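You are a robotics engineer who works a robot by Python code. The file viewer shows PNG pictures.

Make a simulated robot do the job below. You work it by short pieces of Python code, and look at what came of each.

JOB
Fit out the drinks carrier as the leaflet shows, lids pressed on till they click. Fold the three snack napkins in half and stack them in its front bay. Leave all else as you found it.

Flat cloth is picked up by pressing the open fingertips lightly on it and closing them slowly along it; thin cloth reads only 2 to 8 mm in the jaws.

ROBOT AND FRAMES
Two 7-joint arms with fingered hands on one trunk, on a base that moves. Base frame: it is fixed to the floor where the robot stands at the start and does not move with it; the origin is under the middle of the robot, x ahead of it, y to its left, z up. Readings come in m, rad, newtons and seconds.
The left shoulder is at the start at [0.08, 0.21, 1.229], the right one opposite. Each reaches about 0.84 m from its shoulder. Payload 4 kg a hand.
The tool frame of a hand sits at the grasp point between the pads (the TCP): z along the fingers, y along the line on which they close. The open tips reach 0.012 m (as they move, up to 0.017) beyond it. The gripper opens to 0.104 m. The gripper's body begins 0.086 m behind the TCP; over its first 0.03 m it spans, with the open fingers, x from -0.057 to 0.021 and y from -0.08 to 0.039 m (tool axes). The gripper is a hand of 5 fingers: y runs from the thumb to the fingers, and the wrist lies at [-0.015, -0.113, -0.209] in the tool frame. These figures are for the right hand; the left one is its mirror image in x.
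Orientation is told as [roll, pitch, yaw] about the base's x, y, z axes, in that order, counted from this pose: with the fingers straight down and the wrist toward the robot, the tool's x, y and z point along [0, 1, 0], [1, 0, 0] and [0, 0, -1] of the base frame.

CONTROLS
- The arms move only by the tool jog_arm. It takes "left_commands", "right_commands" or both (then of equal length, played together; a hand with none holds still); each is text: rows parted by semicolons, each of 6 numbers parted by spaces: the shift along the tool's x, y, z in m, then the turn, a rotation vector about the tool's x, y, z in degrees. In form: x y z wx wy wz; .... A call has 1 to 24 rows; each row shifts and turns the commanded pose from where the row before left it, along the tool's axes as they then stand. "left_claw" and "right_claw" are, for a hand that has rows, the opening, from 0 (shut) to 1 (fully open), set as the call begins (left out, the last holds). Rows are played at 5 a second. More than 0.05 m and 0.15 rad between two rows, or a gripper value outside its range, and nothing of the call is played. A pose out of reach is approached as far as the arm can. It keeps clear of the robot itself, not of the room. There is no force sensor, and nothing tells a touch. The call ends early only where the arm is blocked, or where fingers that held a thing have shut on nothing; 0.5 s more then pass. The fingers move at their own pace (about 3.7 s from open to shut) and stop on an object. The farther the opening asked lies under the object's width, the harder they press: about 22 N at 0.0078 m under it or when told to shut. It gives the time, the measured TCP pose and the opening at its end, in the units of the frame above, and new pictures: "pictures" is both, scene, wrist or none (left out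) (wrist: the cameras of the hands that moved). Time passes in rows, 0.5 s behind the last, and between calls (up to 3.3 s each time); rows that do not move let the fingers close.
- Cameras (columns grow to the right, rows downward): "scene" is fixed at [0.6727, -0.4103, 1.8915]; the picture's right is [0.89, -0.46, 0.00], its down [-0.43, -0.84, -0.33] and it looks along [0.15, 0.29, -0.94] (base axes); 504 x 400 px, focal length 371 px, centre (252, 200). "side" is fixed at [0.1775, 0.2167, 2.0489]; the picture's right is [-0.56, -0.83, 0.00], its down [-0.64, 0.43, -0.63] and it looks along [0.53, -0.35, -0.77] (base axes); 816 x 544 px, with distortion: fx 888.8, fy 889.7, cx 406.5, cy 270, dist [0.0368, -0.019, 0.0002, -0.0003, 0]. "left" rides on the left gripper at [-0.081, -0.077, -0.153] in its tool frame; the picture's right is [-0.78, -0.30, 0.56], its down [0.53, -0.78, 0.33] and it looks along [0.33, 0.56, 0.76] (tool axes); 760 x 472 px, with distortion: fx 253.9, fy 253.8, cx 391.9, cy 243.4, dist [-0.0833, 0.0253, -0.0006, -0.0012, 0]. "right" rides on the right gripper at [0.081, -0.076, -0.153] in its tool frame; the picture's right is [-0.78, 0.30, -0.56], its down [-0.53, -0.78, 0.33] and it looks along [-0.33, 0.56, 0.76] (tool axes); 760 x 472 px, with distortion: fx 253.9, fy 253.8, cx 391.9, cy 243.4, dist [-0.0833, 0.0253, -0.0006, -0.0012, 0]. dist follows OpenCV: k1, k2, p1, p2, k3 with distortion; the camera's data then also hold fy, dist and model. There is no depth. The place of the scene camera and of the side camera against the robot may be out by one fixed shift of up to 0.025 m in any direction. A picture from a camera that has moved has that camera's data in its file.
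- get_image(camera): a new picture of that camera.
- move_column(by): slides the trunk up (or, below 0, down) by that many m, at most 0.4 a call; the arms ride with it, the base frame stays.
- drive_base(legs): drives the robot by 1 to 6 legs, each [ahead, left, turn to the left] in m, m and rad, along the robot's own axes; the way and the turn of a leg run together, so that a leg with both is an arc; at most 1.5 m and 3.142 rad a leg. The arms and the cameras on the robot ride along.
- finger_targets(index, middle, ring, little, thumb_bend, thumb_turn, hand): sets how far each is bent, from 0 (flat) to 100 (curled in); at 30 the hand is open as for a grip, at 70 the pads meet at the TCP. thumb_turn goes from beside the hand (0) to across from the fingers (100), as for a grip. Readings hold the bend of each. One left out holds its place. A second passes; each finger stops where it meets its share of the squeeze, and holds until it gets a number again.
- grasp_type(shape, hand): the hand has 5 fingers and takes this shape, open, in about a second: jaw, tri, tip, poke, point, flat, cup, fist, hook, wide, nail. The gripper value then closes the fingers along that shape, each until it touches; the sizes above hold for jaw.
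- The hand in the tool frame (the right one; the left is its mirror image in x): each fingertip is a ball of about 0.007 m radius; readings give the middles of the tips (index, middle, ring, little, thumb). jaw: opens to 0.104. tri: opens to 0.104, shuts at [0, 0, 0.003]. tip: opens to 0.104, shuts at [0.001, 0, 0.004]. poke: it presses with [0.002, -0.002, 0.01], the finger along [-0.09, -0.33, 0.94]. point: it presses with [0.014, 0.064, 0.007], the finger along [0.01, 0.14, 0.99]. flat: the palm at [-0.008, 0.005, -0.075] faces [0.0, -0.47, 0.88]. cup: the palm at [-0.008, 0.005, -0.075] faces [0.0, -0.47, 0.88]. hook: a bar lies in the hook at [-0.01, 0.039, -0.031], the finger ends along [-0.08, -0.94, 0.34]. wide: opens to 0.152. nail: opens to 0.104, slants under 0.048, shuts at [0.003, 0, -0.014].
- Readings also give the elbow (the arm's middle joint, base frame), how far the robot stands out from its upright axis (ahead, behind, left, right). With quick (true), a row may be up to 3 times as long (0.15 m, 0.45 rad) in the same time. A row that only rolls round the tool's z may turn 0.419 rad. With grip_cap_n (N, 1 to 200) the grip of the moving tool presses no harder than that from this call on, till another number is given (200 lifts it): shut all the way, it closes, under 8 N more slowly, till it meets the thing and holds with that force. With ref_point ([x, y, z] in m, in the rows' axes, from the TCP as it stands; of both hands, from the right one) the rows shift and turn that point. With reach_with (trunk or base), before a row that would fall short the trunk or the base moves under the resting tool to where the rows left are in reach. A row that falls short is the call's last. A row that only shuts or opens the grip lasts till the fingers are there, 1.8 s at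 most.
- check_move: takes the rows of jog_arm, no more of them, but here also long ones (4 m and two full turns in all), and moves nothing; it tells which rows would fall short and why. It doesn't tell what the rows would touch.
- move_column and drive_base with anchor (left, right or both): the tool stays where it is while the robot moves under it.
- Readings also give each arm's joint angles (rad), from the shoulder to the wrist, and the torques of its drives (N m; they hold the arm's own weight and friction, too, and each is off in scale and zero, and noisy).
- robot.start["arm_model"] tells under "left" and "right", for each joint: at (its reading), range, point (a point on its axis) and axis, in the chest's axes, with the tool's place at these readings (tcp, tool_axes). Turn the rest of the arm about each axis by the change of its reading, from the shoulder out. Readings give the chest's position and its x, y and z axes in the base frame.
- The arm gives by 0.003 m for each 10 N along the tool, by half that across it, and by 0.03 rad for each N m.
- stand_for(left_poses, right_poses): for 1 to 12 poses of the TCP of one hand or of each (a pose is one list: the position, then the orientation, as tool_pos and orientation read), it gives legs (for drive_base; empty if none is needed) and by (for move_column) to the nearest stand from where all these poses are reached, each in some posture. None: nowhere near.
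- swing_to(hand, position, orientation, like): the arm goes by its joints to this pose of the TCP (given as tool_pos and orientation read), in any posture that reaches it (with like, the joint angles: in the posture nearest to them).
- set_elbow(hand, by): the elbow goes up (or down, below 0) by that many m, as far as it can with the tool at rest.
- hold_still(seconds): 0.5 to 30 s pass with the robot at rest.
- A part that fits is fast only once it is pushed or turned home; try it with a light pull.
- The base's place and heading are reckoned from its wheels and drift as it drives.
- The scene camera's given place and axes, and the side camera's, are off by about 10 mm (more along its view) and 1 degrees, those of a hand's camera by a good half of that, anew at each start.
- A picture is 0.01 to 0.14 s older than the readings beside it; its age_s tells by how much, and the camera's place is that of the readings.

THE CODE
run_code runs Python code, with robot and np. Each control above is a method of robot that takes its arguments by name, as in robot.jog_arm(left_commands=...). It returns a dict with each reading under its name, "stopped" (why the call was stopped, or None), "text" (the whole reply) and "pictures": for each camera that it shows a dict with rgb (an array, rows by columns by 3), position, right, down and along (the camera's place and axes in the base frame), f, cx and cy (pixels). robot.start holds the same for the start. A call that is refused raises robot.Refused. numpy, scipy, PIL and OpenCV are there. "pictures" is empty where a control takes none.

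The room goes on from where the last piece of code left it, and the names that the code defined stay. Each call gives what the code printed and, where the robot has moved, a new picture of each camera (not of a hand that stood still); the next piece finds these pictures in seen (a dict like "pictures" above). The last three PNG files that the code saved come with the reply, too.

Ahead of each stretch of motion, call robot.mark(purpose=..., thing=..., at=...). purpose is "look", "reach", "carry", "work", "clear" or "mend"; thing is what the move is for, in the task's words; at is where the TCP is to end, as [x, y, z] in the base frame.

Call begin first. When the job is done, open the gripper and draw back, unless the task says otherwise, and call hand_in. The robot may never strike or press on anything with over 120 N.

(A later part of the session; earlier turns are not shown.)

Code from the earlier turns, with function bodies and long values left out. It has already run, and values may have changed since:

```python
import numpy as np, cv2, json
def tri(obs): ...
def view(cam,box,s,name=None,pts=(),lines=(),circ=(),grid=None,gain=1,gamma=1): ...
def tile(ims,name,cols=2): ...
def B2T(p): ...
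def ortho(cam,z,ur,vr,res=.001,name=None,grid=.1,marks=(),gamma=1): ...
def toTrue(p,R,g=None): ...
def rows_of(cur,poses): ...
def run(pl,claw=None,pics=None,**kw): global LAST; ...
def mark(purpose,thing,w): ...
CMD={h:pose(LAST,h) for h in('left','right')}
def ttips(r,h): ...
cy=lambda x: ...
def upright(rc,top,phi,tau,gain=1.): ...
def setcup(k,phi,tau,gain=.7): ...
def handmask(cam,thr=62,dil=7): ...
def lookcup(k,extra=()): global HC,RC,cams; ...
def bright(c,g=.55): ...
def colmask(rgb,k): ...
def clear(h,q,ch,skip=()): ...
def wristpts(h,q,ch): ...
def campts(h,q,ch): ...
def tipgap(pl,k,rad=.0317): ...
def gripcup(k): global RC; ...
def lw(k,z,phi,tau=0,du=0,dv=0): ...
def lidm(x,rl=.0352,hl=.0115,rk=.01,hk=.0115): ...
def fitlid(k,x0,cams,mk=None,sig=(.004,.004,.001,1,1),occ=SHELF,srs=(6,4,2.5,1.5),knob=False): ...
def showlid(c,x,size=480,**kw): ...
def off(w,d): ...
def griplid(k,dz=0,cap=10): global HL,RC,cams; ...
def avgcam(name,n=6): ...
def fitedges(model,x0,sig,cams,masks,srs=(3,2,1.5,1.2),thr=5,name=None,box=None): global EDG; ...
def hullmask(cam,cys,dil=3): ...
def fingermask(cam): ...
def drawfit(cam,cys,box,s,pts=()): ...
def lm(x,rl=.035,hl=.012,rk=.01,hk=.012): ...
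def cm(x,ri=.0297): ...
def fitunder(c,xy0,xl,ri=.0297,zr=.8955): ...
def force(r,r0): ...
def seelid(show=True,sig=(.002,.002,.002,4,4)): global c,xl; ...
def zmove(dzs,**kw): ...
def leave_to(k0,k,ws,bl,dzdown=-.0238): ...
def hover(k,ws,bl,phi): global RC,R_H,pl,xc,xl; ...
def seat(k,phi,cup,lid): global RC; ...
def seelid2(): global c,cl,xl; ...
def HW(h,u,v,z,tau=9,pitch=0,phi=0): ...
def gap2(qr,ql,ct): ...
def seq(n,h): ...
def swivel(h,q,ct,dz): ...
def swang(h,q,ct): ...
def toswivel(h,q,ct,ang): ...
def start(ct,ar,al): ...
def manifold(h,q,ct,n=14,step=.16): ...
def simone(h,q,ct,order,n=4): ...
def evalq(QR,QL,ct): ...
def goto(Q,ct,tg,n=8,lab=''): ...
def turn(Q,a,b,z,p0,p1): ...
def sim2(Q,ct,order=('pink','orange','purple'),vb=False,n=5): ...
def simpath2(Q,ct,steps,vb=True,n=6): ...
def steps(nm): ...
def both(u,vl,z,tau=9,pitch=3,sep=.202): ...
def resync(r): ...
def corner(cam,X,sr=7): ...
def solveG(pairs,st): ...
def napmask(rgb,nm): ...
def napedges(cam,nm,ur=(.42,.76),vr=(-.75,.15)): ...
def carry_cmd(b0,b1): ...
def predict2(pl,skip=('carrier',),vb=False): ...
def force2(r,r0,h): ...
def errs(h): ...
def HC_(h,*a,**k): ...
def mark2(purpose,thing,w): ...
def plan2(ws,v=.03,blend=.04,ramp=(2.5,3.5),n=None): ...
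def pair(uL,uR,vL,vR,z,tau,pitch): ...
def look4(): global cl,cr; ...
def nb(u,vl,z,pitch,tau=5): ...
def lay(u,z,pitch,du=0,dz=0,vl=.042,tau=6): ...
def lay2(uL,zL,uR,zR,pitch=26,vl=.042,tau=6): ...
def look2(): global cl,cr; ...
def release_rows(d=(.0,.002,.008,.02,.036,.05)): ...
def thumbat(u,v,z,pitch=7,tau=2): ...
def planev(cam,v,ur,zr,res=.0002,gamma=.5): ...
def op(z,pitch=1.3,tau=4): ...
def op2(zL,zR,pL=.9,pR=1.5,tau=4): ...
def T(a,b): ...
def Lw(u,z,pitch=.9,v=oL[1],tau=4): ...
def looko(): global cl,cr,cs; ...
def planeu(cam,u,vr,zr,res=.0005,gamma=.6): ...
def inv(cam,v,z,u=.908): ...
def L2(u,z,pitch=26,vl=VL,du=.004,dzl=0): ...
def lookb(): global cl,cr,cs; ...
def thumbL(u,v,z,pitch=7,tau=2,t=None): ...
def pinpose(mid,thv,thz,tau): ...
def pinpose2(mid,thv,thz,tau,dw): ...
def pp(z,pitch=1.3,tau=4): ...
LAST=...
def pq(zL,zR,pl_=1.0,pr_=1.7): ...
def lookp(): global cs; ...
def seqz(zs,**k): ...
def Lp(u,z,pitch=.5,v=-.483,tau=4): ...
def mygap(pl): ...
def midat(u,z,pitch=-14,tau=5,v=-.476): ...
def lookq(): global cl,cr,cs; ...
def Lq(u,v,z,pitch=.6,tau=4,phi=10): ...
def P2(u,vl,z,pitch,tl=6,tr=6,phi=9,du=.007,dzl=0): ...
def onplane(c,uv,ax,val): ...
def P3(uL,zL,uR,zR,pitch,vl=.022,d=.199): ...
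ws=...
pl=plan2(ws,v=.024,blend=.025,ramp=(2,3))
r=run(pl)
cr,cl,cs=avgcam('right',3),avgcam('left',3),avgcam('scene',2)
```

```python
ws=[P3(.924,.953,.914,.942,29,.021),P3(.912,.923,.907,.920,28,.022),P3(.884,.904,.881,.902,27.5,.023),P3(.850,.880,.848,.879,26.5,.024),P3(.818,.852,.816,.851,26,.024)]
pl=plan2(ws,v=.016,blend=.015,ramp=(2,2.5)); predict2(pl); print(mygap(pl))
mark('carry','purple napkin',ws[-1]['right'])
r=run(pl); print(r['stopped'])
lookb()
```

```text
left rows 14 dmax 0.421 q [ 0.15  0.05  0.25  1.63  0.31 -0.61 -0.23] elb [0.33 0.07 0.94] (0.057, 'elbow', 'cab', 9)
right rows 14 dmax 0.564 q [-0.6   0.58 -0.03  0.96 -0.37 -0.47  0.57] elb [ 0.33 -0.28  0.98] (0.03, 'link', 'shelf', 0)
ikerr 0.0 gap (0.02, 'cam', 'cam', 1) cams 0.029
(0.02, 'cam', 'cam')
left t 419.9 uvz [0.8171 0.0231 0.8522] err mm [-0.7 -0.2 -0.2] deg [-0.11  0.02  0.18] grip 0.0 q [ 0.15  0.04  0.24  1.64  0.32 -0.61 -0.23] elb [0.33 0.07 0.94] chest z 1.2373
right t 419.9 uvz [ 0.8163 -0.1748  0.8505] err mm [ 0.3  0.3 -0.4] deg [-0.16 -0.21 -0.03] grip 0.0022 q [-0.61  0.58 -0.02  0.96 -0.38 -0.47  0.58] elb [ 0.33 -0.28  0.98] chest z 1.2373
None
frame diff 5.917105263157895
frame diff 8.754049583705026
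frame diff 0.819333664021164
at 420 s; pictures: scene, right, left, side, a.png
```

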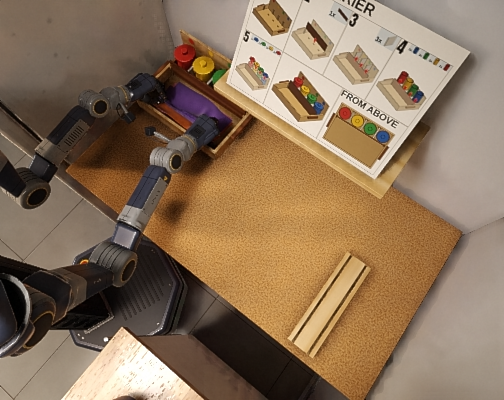

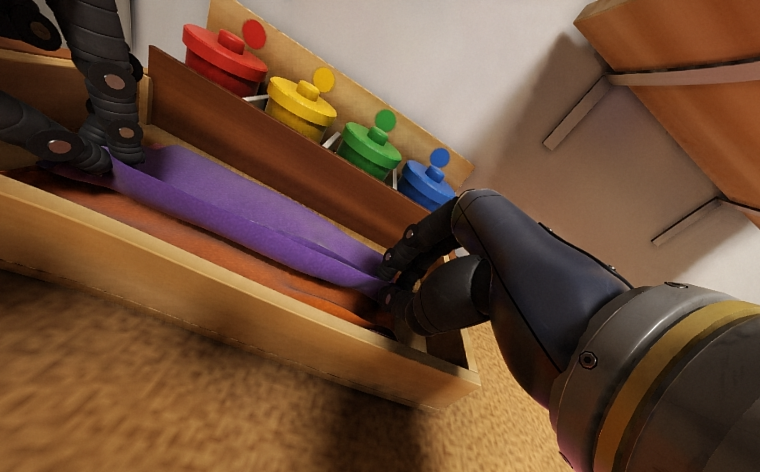

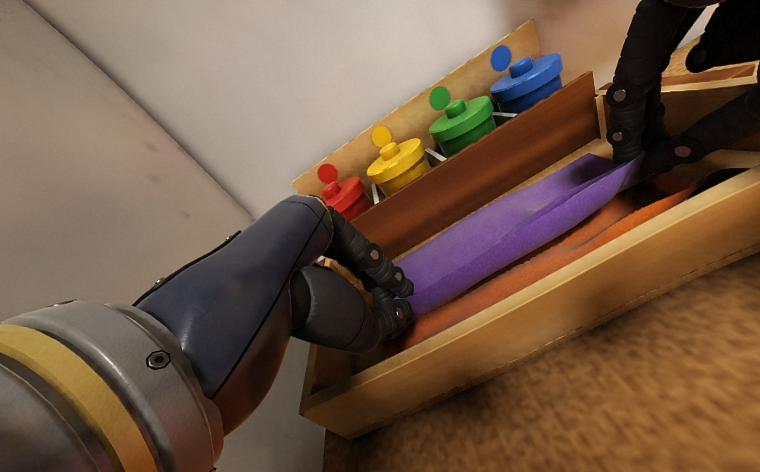

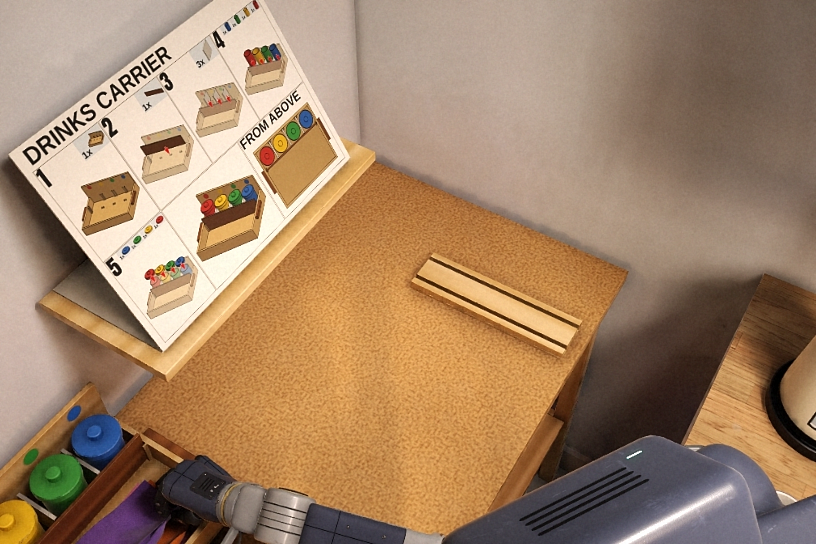

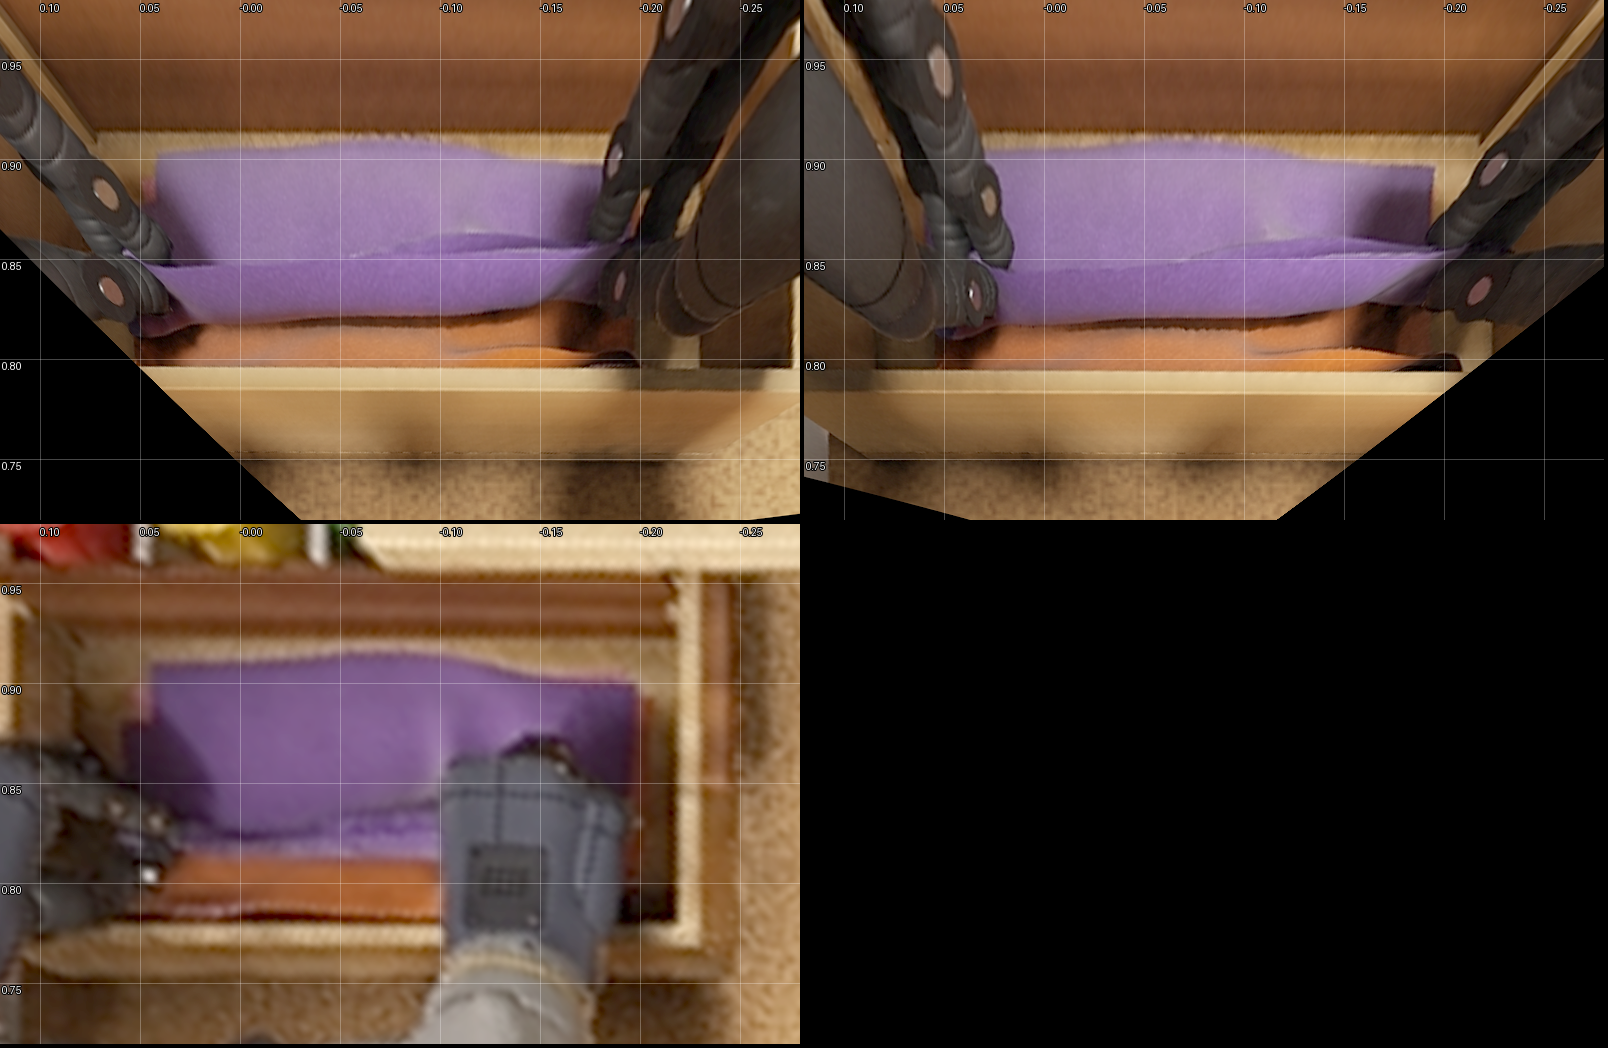

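```python
pl=release_rows((.0,.002,.008,.02,.034,.044))
mark('clear','purple napkin',toTrue(*pl['right'][-1]))
r=run(pl,claw={'left':.22,'right':.22}); print(r['stopped'])
lookb()
tile([view(cr,(0,110,430,400),3,gamma=.6,grid=20),view(cl,(360,120,760,410),3,gamma=.6,grid=20)],'b.png',cols=1)
```

```text
left t 422.3 uvz [0.7984 0.031  0.8912] err mm [-0.9  0.6 -0.5] deg [-0.11  0.07  0.18] grip 0.0242 q [ 0.17  0.01  0.25  1.8   0.3  -0.74 -0.19] elb [0.32 0.07 0.94] chest z 1.2373
right t 422.3 uvz [ 0.7964 -0.1796  0.8899] err mm [-0.3  0.3 -0.3] deg [-0.15 -0.1  -0.03] grip 0.0235 q [-0.59  0.52 -0.05  1.18 -0.3  -0.62  0.49] elb [ 0.31 -0.29  0.97] chest z 1.2373
None
frame diff 2.1720366859946476
frame diff 1.713442239072257
frame diff 0.8216286375661376
at 422 s; pictures: scene, right, left, side, a.png, b.png
```

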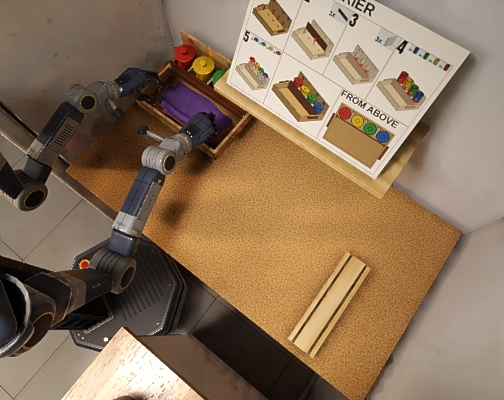

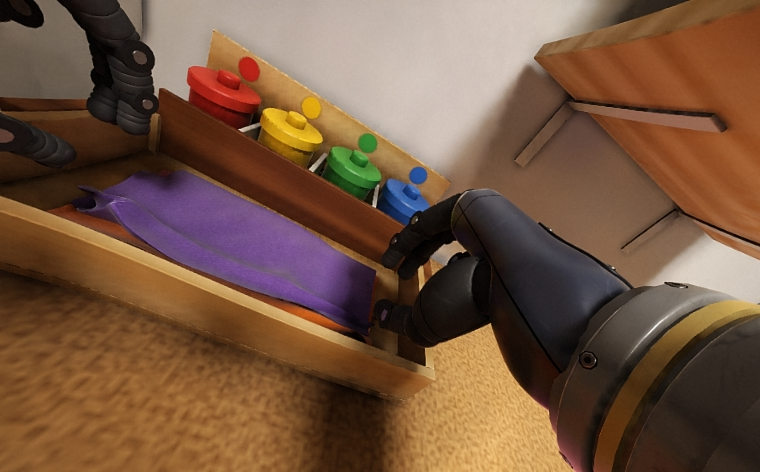

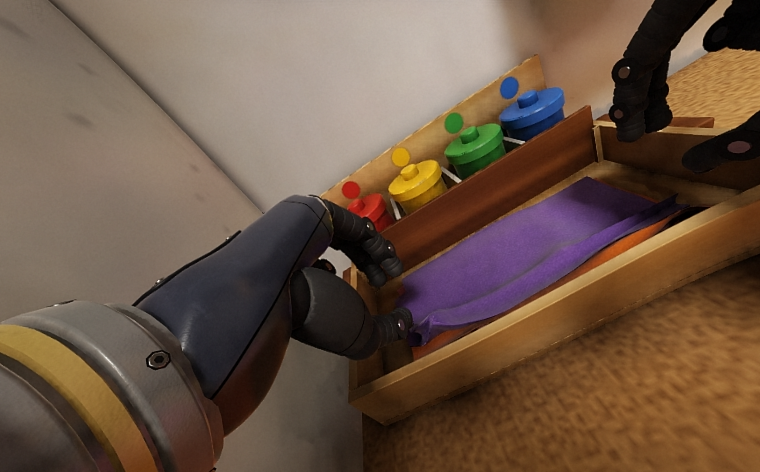

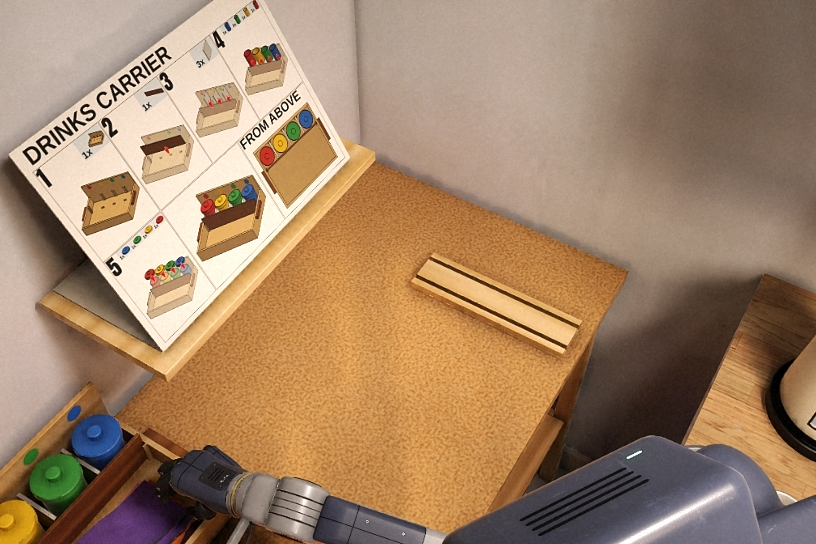

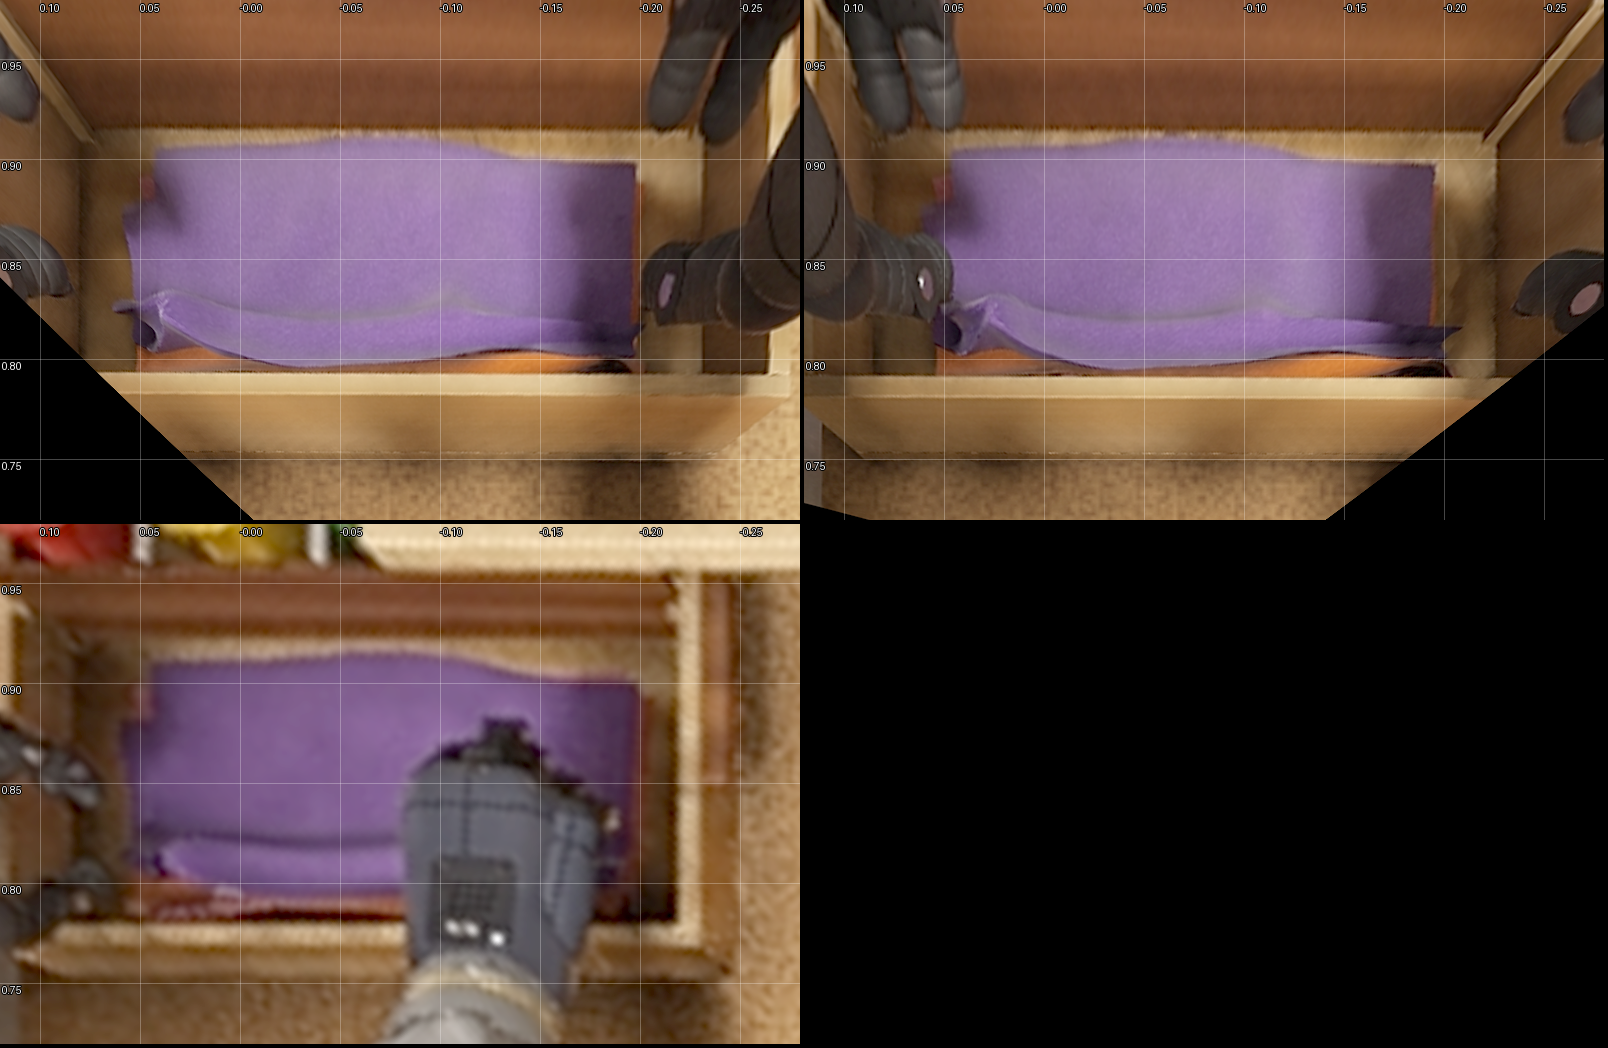

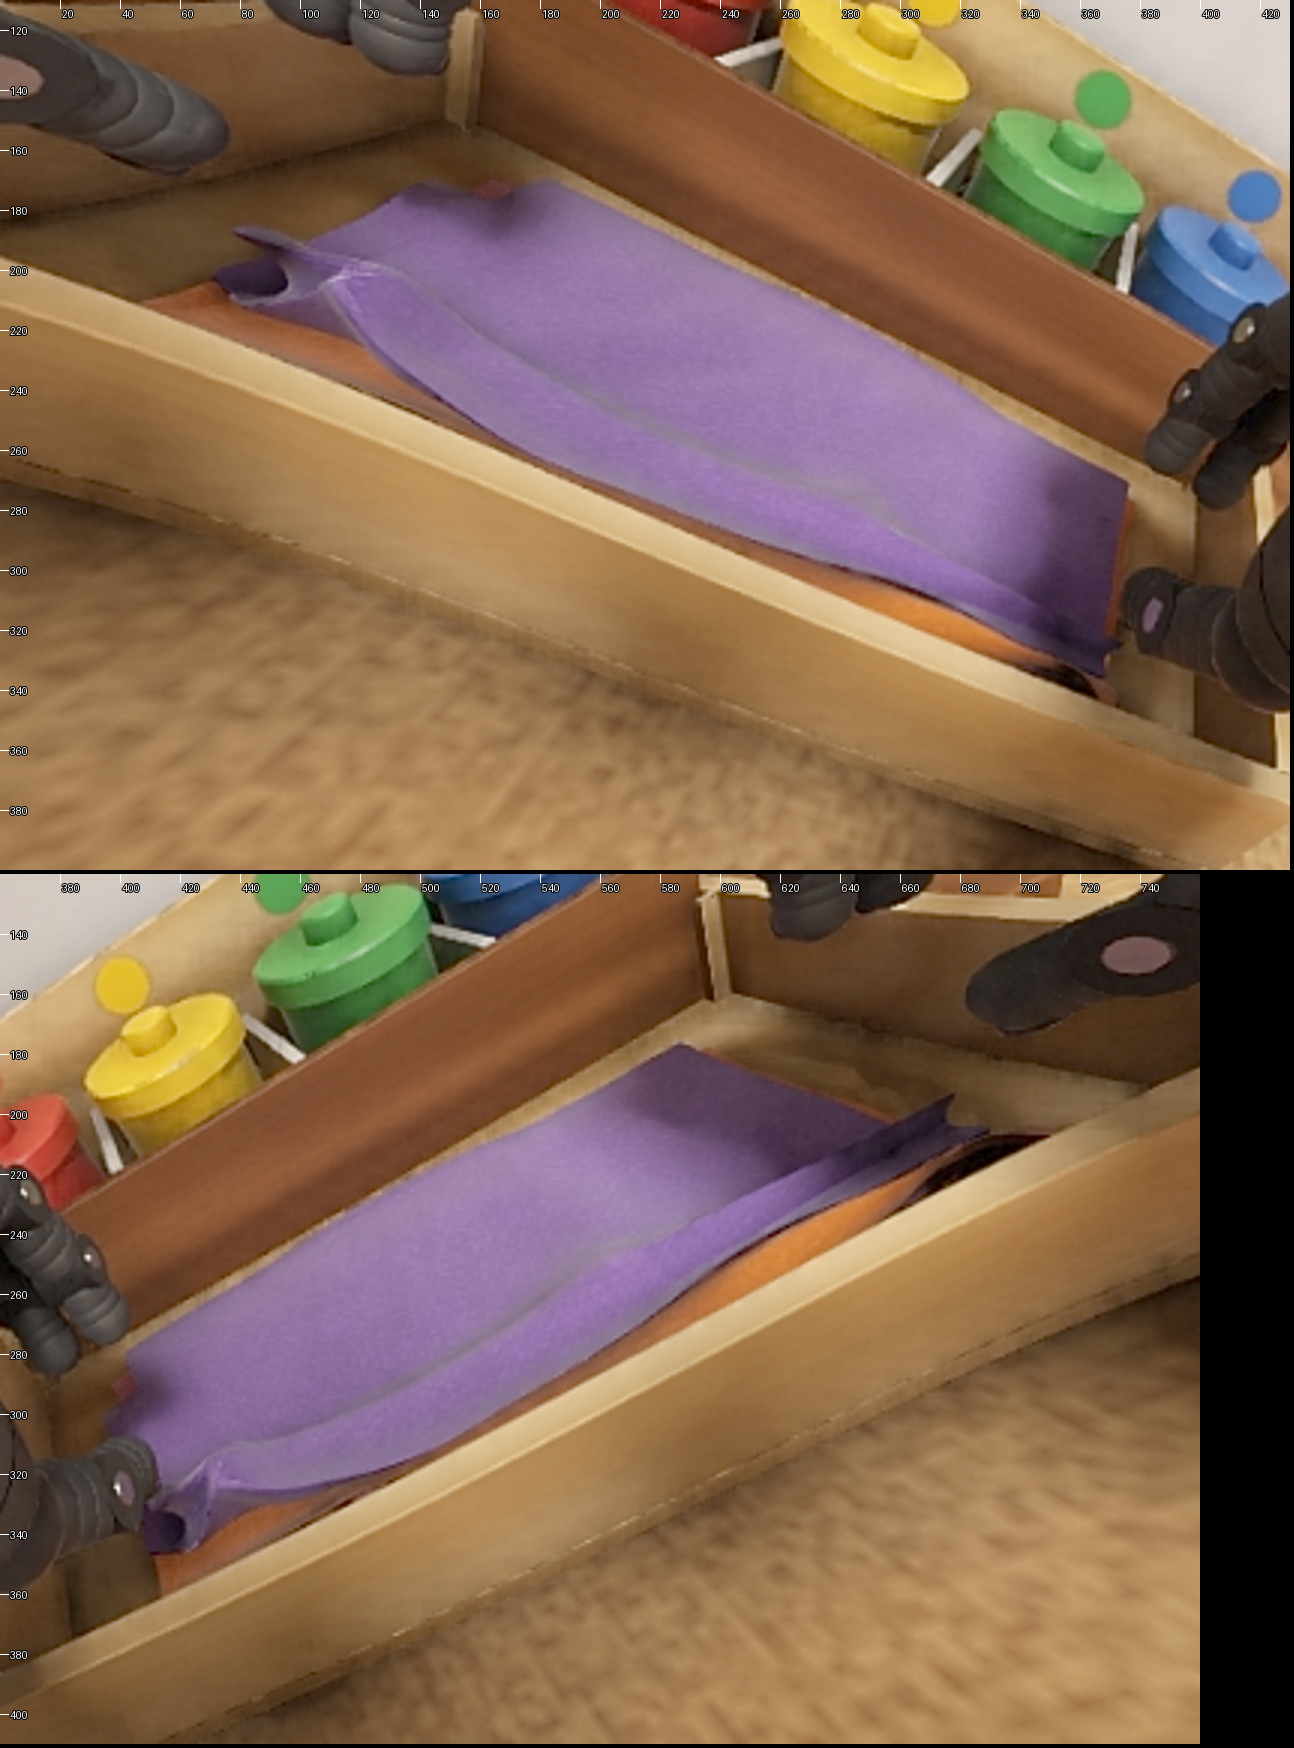

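```python
for n,a,b in [('peakL',(112,202),(434,318)),('bulgeL',(90,211),(424,344)),('finR',(374,324),(677,194)),('foldR',(367,335),(690,205)),('topL',(183,171),(403,279)),('topR',(376,271),(587,177)),('bumpM',(282,273),(560,245))]:
    X,e=tri([(cr,np.array(a)),(cl,np.array(b))]); print(n,np.round(B2T(X),3),e)
for h in ('left','right'): print(h,np.round(B2T(ttips(LAST,h)),3))
```

```text
peakL [0.798 0.017 0.846] [ 0.4 -0.8  0.5  1. ]
bulgeL [0.809 0.042 0.812] [-0.7  1.6 -0.9 -2.1]
finR [ 0.805 -0.195  0.829] [-0.3  0.7 -0.3 -0.6]
foldR [ 0.793 -0.191  0.827] [-0.3  0.6 -0.2 -0.5]
topL [0.916 0.048 0.807] [ 0.1 -0.2  0.1  0.2]
topR [ 0.903 -0.2    0.811] [-0.2  0.4 -0.2 -0.4]
bumpM [ 0.812 -0.102  0.835] [-0.1  0.2 -0.1 -0.2]
left [[0.814 0.021 0.897]
 [0.817 0.038 0.894]
 [0.771 0.064 0.934]
 [0.769 0.077 0.939]
 [0.782 0.032 0.879]]
right [[ 0.815 -0.171  0.896]
 [ 0.814 -0.189  0.892]
 [ 0.765 -0.21   0.933]
 [ 0.762 -0.223  0.936]
 [ 0.78  -0.178  0.879]]
at 422 s; pictures: none, as the robot has not moved
```

```python
def fing(h,u,v,z,tau=3,pitch=3,phi=15):
    p,R=HW(h,u,v,z,tau,pitch,phi); f=np.array([-.0025 if h=='right' else .0025,.059,.0035]); return p-R@f,R
def FW(u,z,vl=.03,vr=-.135,**k): return {'left':fing('left',u,vl,z,**k),'right':fing('right',u,vr,z,**k)}
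for phi in (-15,15):
    w=FW(.845,.831,phi=phi)
    for h in w:
        p,R=w[h]; print(phi,h,'tcp',np.round(B2T(p),3),'thumb',np.round(B2T(p+R@[0,-.06,.002]),3),'cam',np.round(B2T(p+R@[.081 if h=='right' else -.081,-.076,-.153]),3))
```

```text
-15 left tcp [0.789 0.012 0.832] thumb [ 0.731 -0.003  0.826] cam [ 0.726 -0.08   0.984]
-15 right tcp [ 0.789 -0.117  0.832] thumb [ 0.731 -0.102  0.826] cam [ 0.726 -0.025  0.984]
15 left tcp [0.787 0.043 0.832] thumb [0.729 0.058 0.826] cam [ 0.687 -0.006  0.984]
15 right tcp [ 0.787 -0.148  0.832] thumb [ 0.729 -0.163  0.826] cam [ 0.687 -0.099  0.984]
at 422 s; pictures: none, as the robot has not moved
```

```python
k=dict(vl=.03,vr=-.122)
A=[FW(.850,.882,pitch=10,tau=4,phi=12,vl=.028,vr=-.14),FW(.848,.834,**k)]
plA=plan2(A,v=.007,blend=.02,ramp=(2,3),n=16); predict2(plA,skip=(),vb=True); print(mygap(plA))
print(robot.check_move(left_commands=rows_of(CMD['left'],plA['left']),right_commands=rows_of(CMD['right'],plA['right']))['text'][:600])
```

```text
0 [0.799 0.03  0.891] [ 0.796 -0.179  0.89 ] 0.2092
1 [0.799 0.031 0.891] [ 0.796 -0.175  0.888] 0.2056
2 [0.799 0.031 0.89 ] [ 0.795 -0.17   0.885] 0.2009
3 [0.798 0.032 0.888] [ 0.794 -0.165  0.883] 0.1968
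4 [0.796 0.033 0.884] [ 0.794 -0.16   0.88 ] 0.1935
5 [0.794 0.035 0.879] [ 0.793 -0.156  0.876] 0.1905
6 [0.793 0.036 0.874] [ 0.792 -0.152  0.872] 0.1879
7 [0.792 0.037 0.869] [ 0.792 -0.149  0.868] 0.1857
8 [0.791 0.038 0.863] [ 0.792 -0.146  0.863] 0.1839
9 [0.791 0.039 0.858] [ 0.791 -0.143  0.858] 0.1824
10 [0.791 0.04  0.853] [ 0.791 -0.142  0.853] 0.1813
11 [0.791 0.04  0.848] [ 0.791 -0.14   0.848] 0.1801
12 [0.79  0.041 0.843] [ 0.791 -0.138  0.842] 0.1789
13 [0.79  0.042 0.838] [ 0.79  -0.136  0.838] 0.178
14 [0.79  0.042 0.836] [ 0.79  -0.135  0.835] 0.1774
15 [0.79  0.042 0.835] [ 0.79  -0.135  0.834] 0.1772
left rows 16 dmax 0.394 q [ 0.23  0.25  0.26  1.58  0.24 -1.19 -0.39] elb [0.39 0.06 0.94] (0.042, 'palm', 'carrier', 15)
right rows 16 dmax 0.544 q [-0.56  0.82 -0.15  0.75  0.14 -0.86  0.04] elb [ 0.39 -0.28  1.02] (0.042, 'palm', 'carrier', 15)
ikerr 0.0 gap (0.023, 'cam', 'cam', 14) cams 0.034
(0.023, 'cam', 'cam')
every row is in reach
left fingertips at the last pose, as now bent (base frame): [[0.717, 0.367, 0.832], [0.714, 0.383, 0.831], [0.683, 0.397, 0.888], [0.679, 0.408, 0.894], [0.678, 0.368, 0.83]]
right fingertips at the last pose, as now bent (base frame): [[0.782, 0.23, 0.831], [0.792, 0.216, 0.83], [0.783, 0.183, 0.888], [0.79, 0.173, 0.893], [0.757, 0.199, 0.83]]
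at 422 s; pictures: scene, side
```

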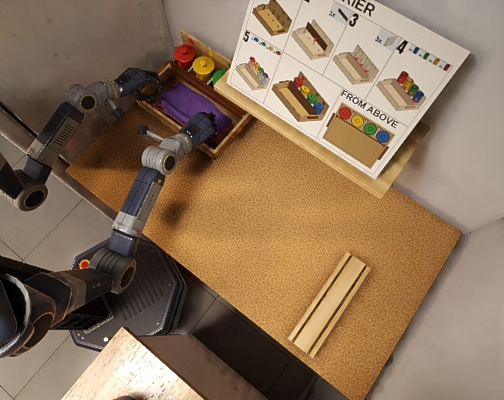

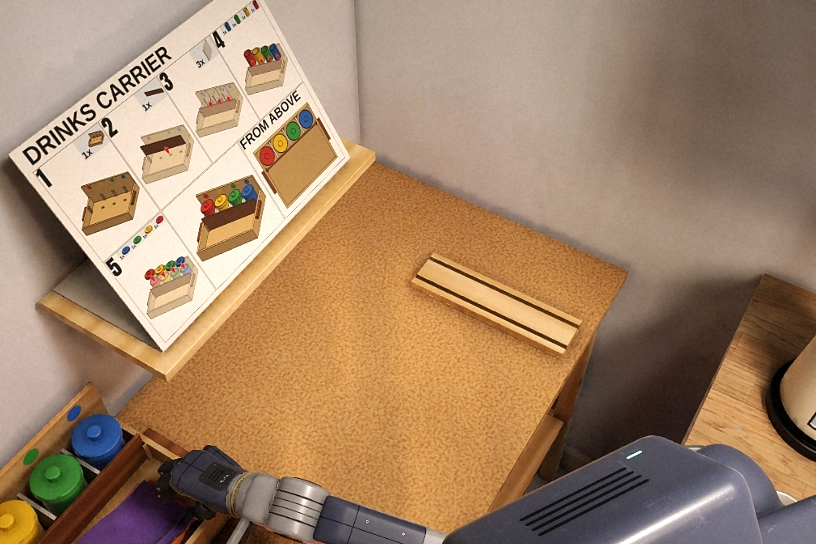

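```python
k=dict(vl=.03,vr=-.122,pitch=5)
A=[FW(.850,.892,pitch=9,tau=4,phi=13,vl=.028,vr=-.135),FW(.846,.834,**k)]
plA=plan2(A,v=.014,blend=.02,ramp=(2,3),n=17); print([round(float(B2T(toTrue(*p)[0])[2]),3) for p in plA['left']]); print(mygap(plA))
mark('reach','purple napkin',A[-1]['right'])
r=run(plA,claw={'left':1,'right':1}); print(r['stopped'])
for h in ('left','right'): print(h,np.round(B2T(ttips(LAST,h)),3))
lookb()
```

```text
[0.892, 0.891, 0.891, 0.891, 0.89, 0.888, 0.885, 0.88, 0.874, 0.868, 0.862, 0.855, 0.849, 0.842, 0.837, 0.834, 0.833]
(0.025, 'cam', 'cam')
left t 426.2 uvz [0.7872 0.0428 0.8329] err mm [-0.9  0.7  0. ] deg [-0.25 -0.16  0.13] grip 0.0988 q [ 0.23  0.21  0.26  1.61  0.27 -1.15 -0.4 ] elb [0.38 0.07 0.94] chest z 1.2373
right t 426.2 uvz [ 0.7882 -0.1344  0.8317] err mm [-0.   0.5 -0.7] deg [-0.03 -0.24 -0.  ] grip 0.0955 q [-0.56  0.77 -0.14  0.81  0.12 -0.84  0.05] elb [ 0.38 -0.28  1.01] chest z 1.2373
None
left [[0.84  0.019 0.835]
 [0.846 0.036 0.834]
 [0.782 0.072 0.885]
 [0.784 0.084 0.892]
 [0.73  0.057 0.826]]
right [[ 0.842 -0.111  0.835]
 [ 0.848 -0.128  0.833]
 [ 0.784 -0.164  0.885]
 [ 0.785 -0.177  0.89 ]
 [ 0.731 -0.15   0.826]]
frame diff 2.798229817127565
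frame diff 8.136986135890574
frame diff 0.9282175925925926
at 427 s; pictures: scene, right, left, side, a.png
```

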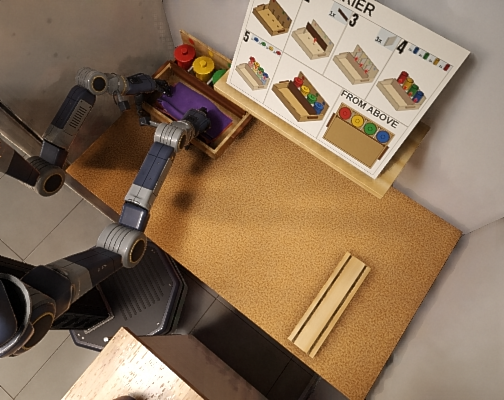

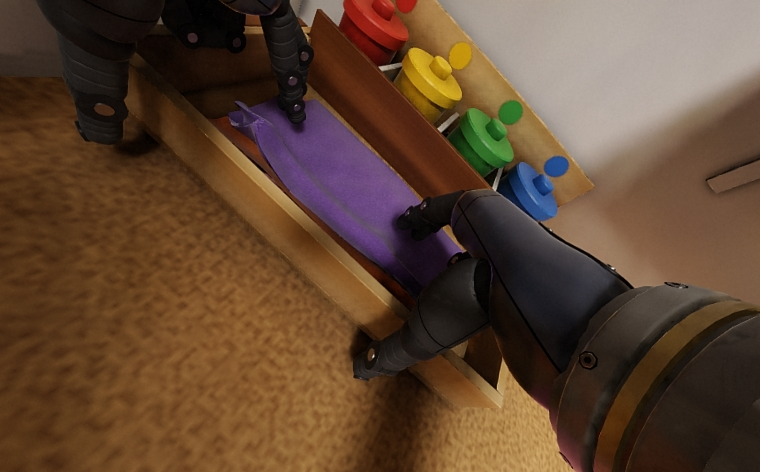

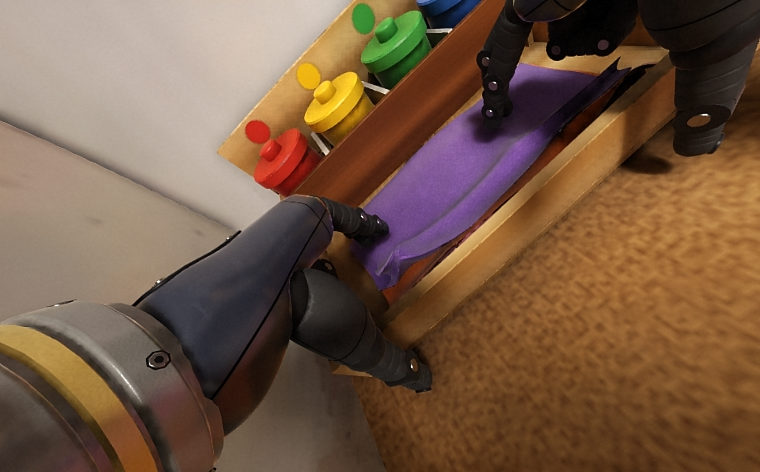

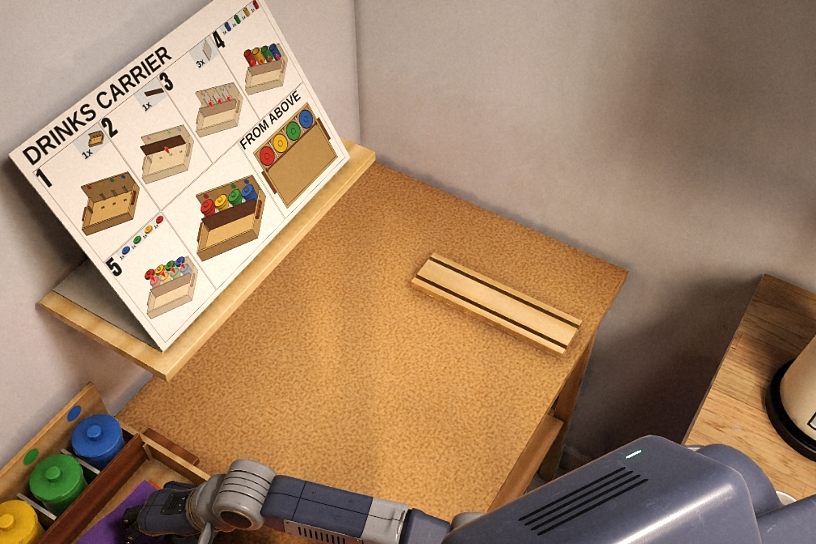

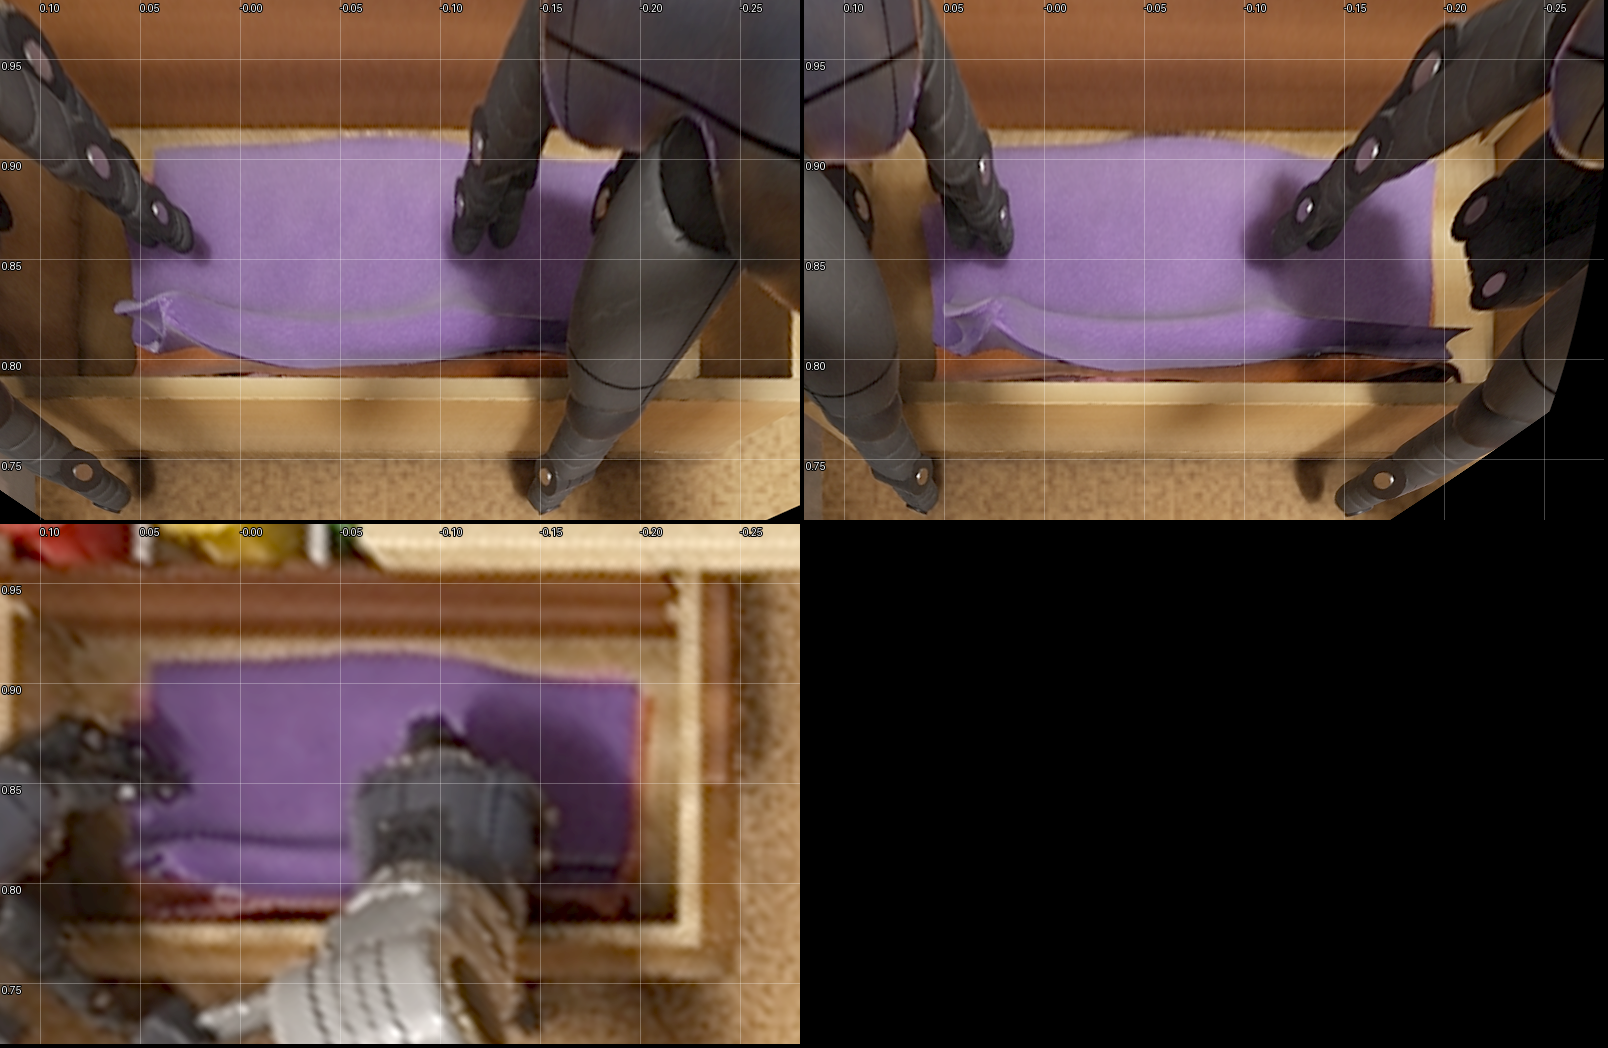

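```python
k=dict(vl=.032,vr=-.122,pitch=5)
B=[FW(.836,.8305,**k),FW(.786,.8305,**k)]
plB=plan2(B,v=.008,blend=.006,ramp=(1.5,2)); 
old=dict(CMD)
for h in plB: CMD[h]=plB[h][-1]
C=[FW(.787,.862,**k),FW(.783,.890,vl=.036,vr=-.135,pitch=10)]
plC=plan2(C,v=.018,blend=.015,ramp=(2,2.5))
for h in old: CMD[h]=old[h]
full={h:plB[h]+plC[h] for h in plB}; predict2(full,skip=()); print(mygap(full))
t=robot.check_move(left_commands=rows_of(CMD['left'],full['left']),right_commands=rows_of(CMD['right'],full['right']))['text']; print(t[:60])
if t.startswith('every row is in reach') and mygap(full)[0]>0:
    mark('work','purple napkin',B[-1]['right'])
    r=run(plB); print(r['stopped'])
    if not r['stopped']:
        mark('clear','purple napkin',C[-1]['right'])
        r=run(plC); print(r['stopped'])
    lookb()
    tile([view(cr,(60,60,480,400),2.6,gamma=.6,grid=20),view(cl,(320,40,720,380),2.6,gamma=.6,grid=20)],'b.png',cols=1)
```

```text
left rows 16 dmax 0.388 q [ 0.23  0.01  0.28  1.95  0.34 -1.21 -0.37] elb [0.32 0.07 0.94] (0.034, 'wrist', 'cab', 15)
right rows 16 dmax 0.536 q [-0.53  0.53 -0.15  1.32  0.08 -1.02  0.07] elb [ 0.32 -0.3   0.97] (0.036, 'palm', 'carrier', 1)
ikerr 0.0 gap (0.025, 'cam', 'cam', 0) cams 0.037
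(0.025, 'cam', 'cam')
every row is in reach
left fingertips at the last pose, as n
left t 431.1 uvz [0.7281 0.0448 0.8293] err mm [ 0.   0.7 -0.1] deg [-0.25 -0.16  0.13] grip 0.0992 q [ 0.22  0.    0.26  1.8   0.31 -1.13 -0.38] elb [0.32 0.07 0.94] chest z 1.2373
right t 431.1 uvz [ 0.7279 -0.1346  0.828 ] err mm [-0.3  0.3 -0.9] deg [ 0.02 -0.22  0.  ] grip 0.0955 q [-0.56  0.56 -0.16  1.13  0.06 -0.94  0.1 ] elb [ 0.33 -0.29  0.97] chest z 1.2373
None
left t 432.7 uvz [0.7251 0.0485 0.8837] err mm [-0.3  0.7 -0. ] deg [-0.03  0.08 -0.02] grip 0.1019 q [ 0.24  0.    0.28  1.96  0.35 -1.22 -0.38] elb [0.32 0.07 0.94] chest z 1.2373
right t 432.7 uvz [ 0.7257 -0.1471  0.8822] err mm [ 0.2  0.5 -1. ] deg [-0.14  0.28 -0.26] grip 0.0955 q [-0.54  0.53 -0.15  1.32  0.07 -1.03  0.08] elb [ 0.32 -0.3   0.97] chest z 1.2373
None
frame diff 6.639201419863217
frame diff 2.893722123104371
frame diff 0.8499652777777778
at 433 s; pictures: scene, right, left, side, a.png, b.png
```

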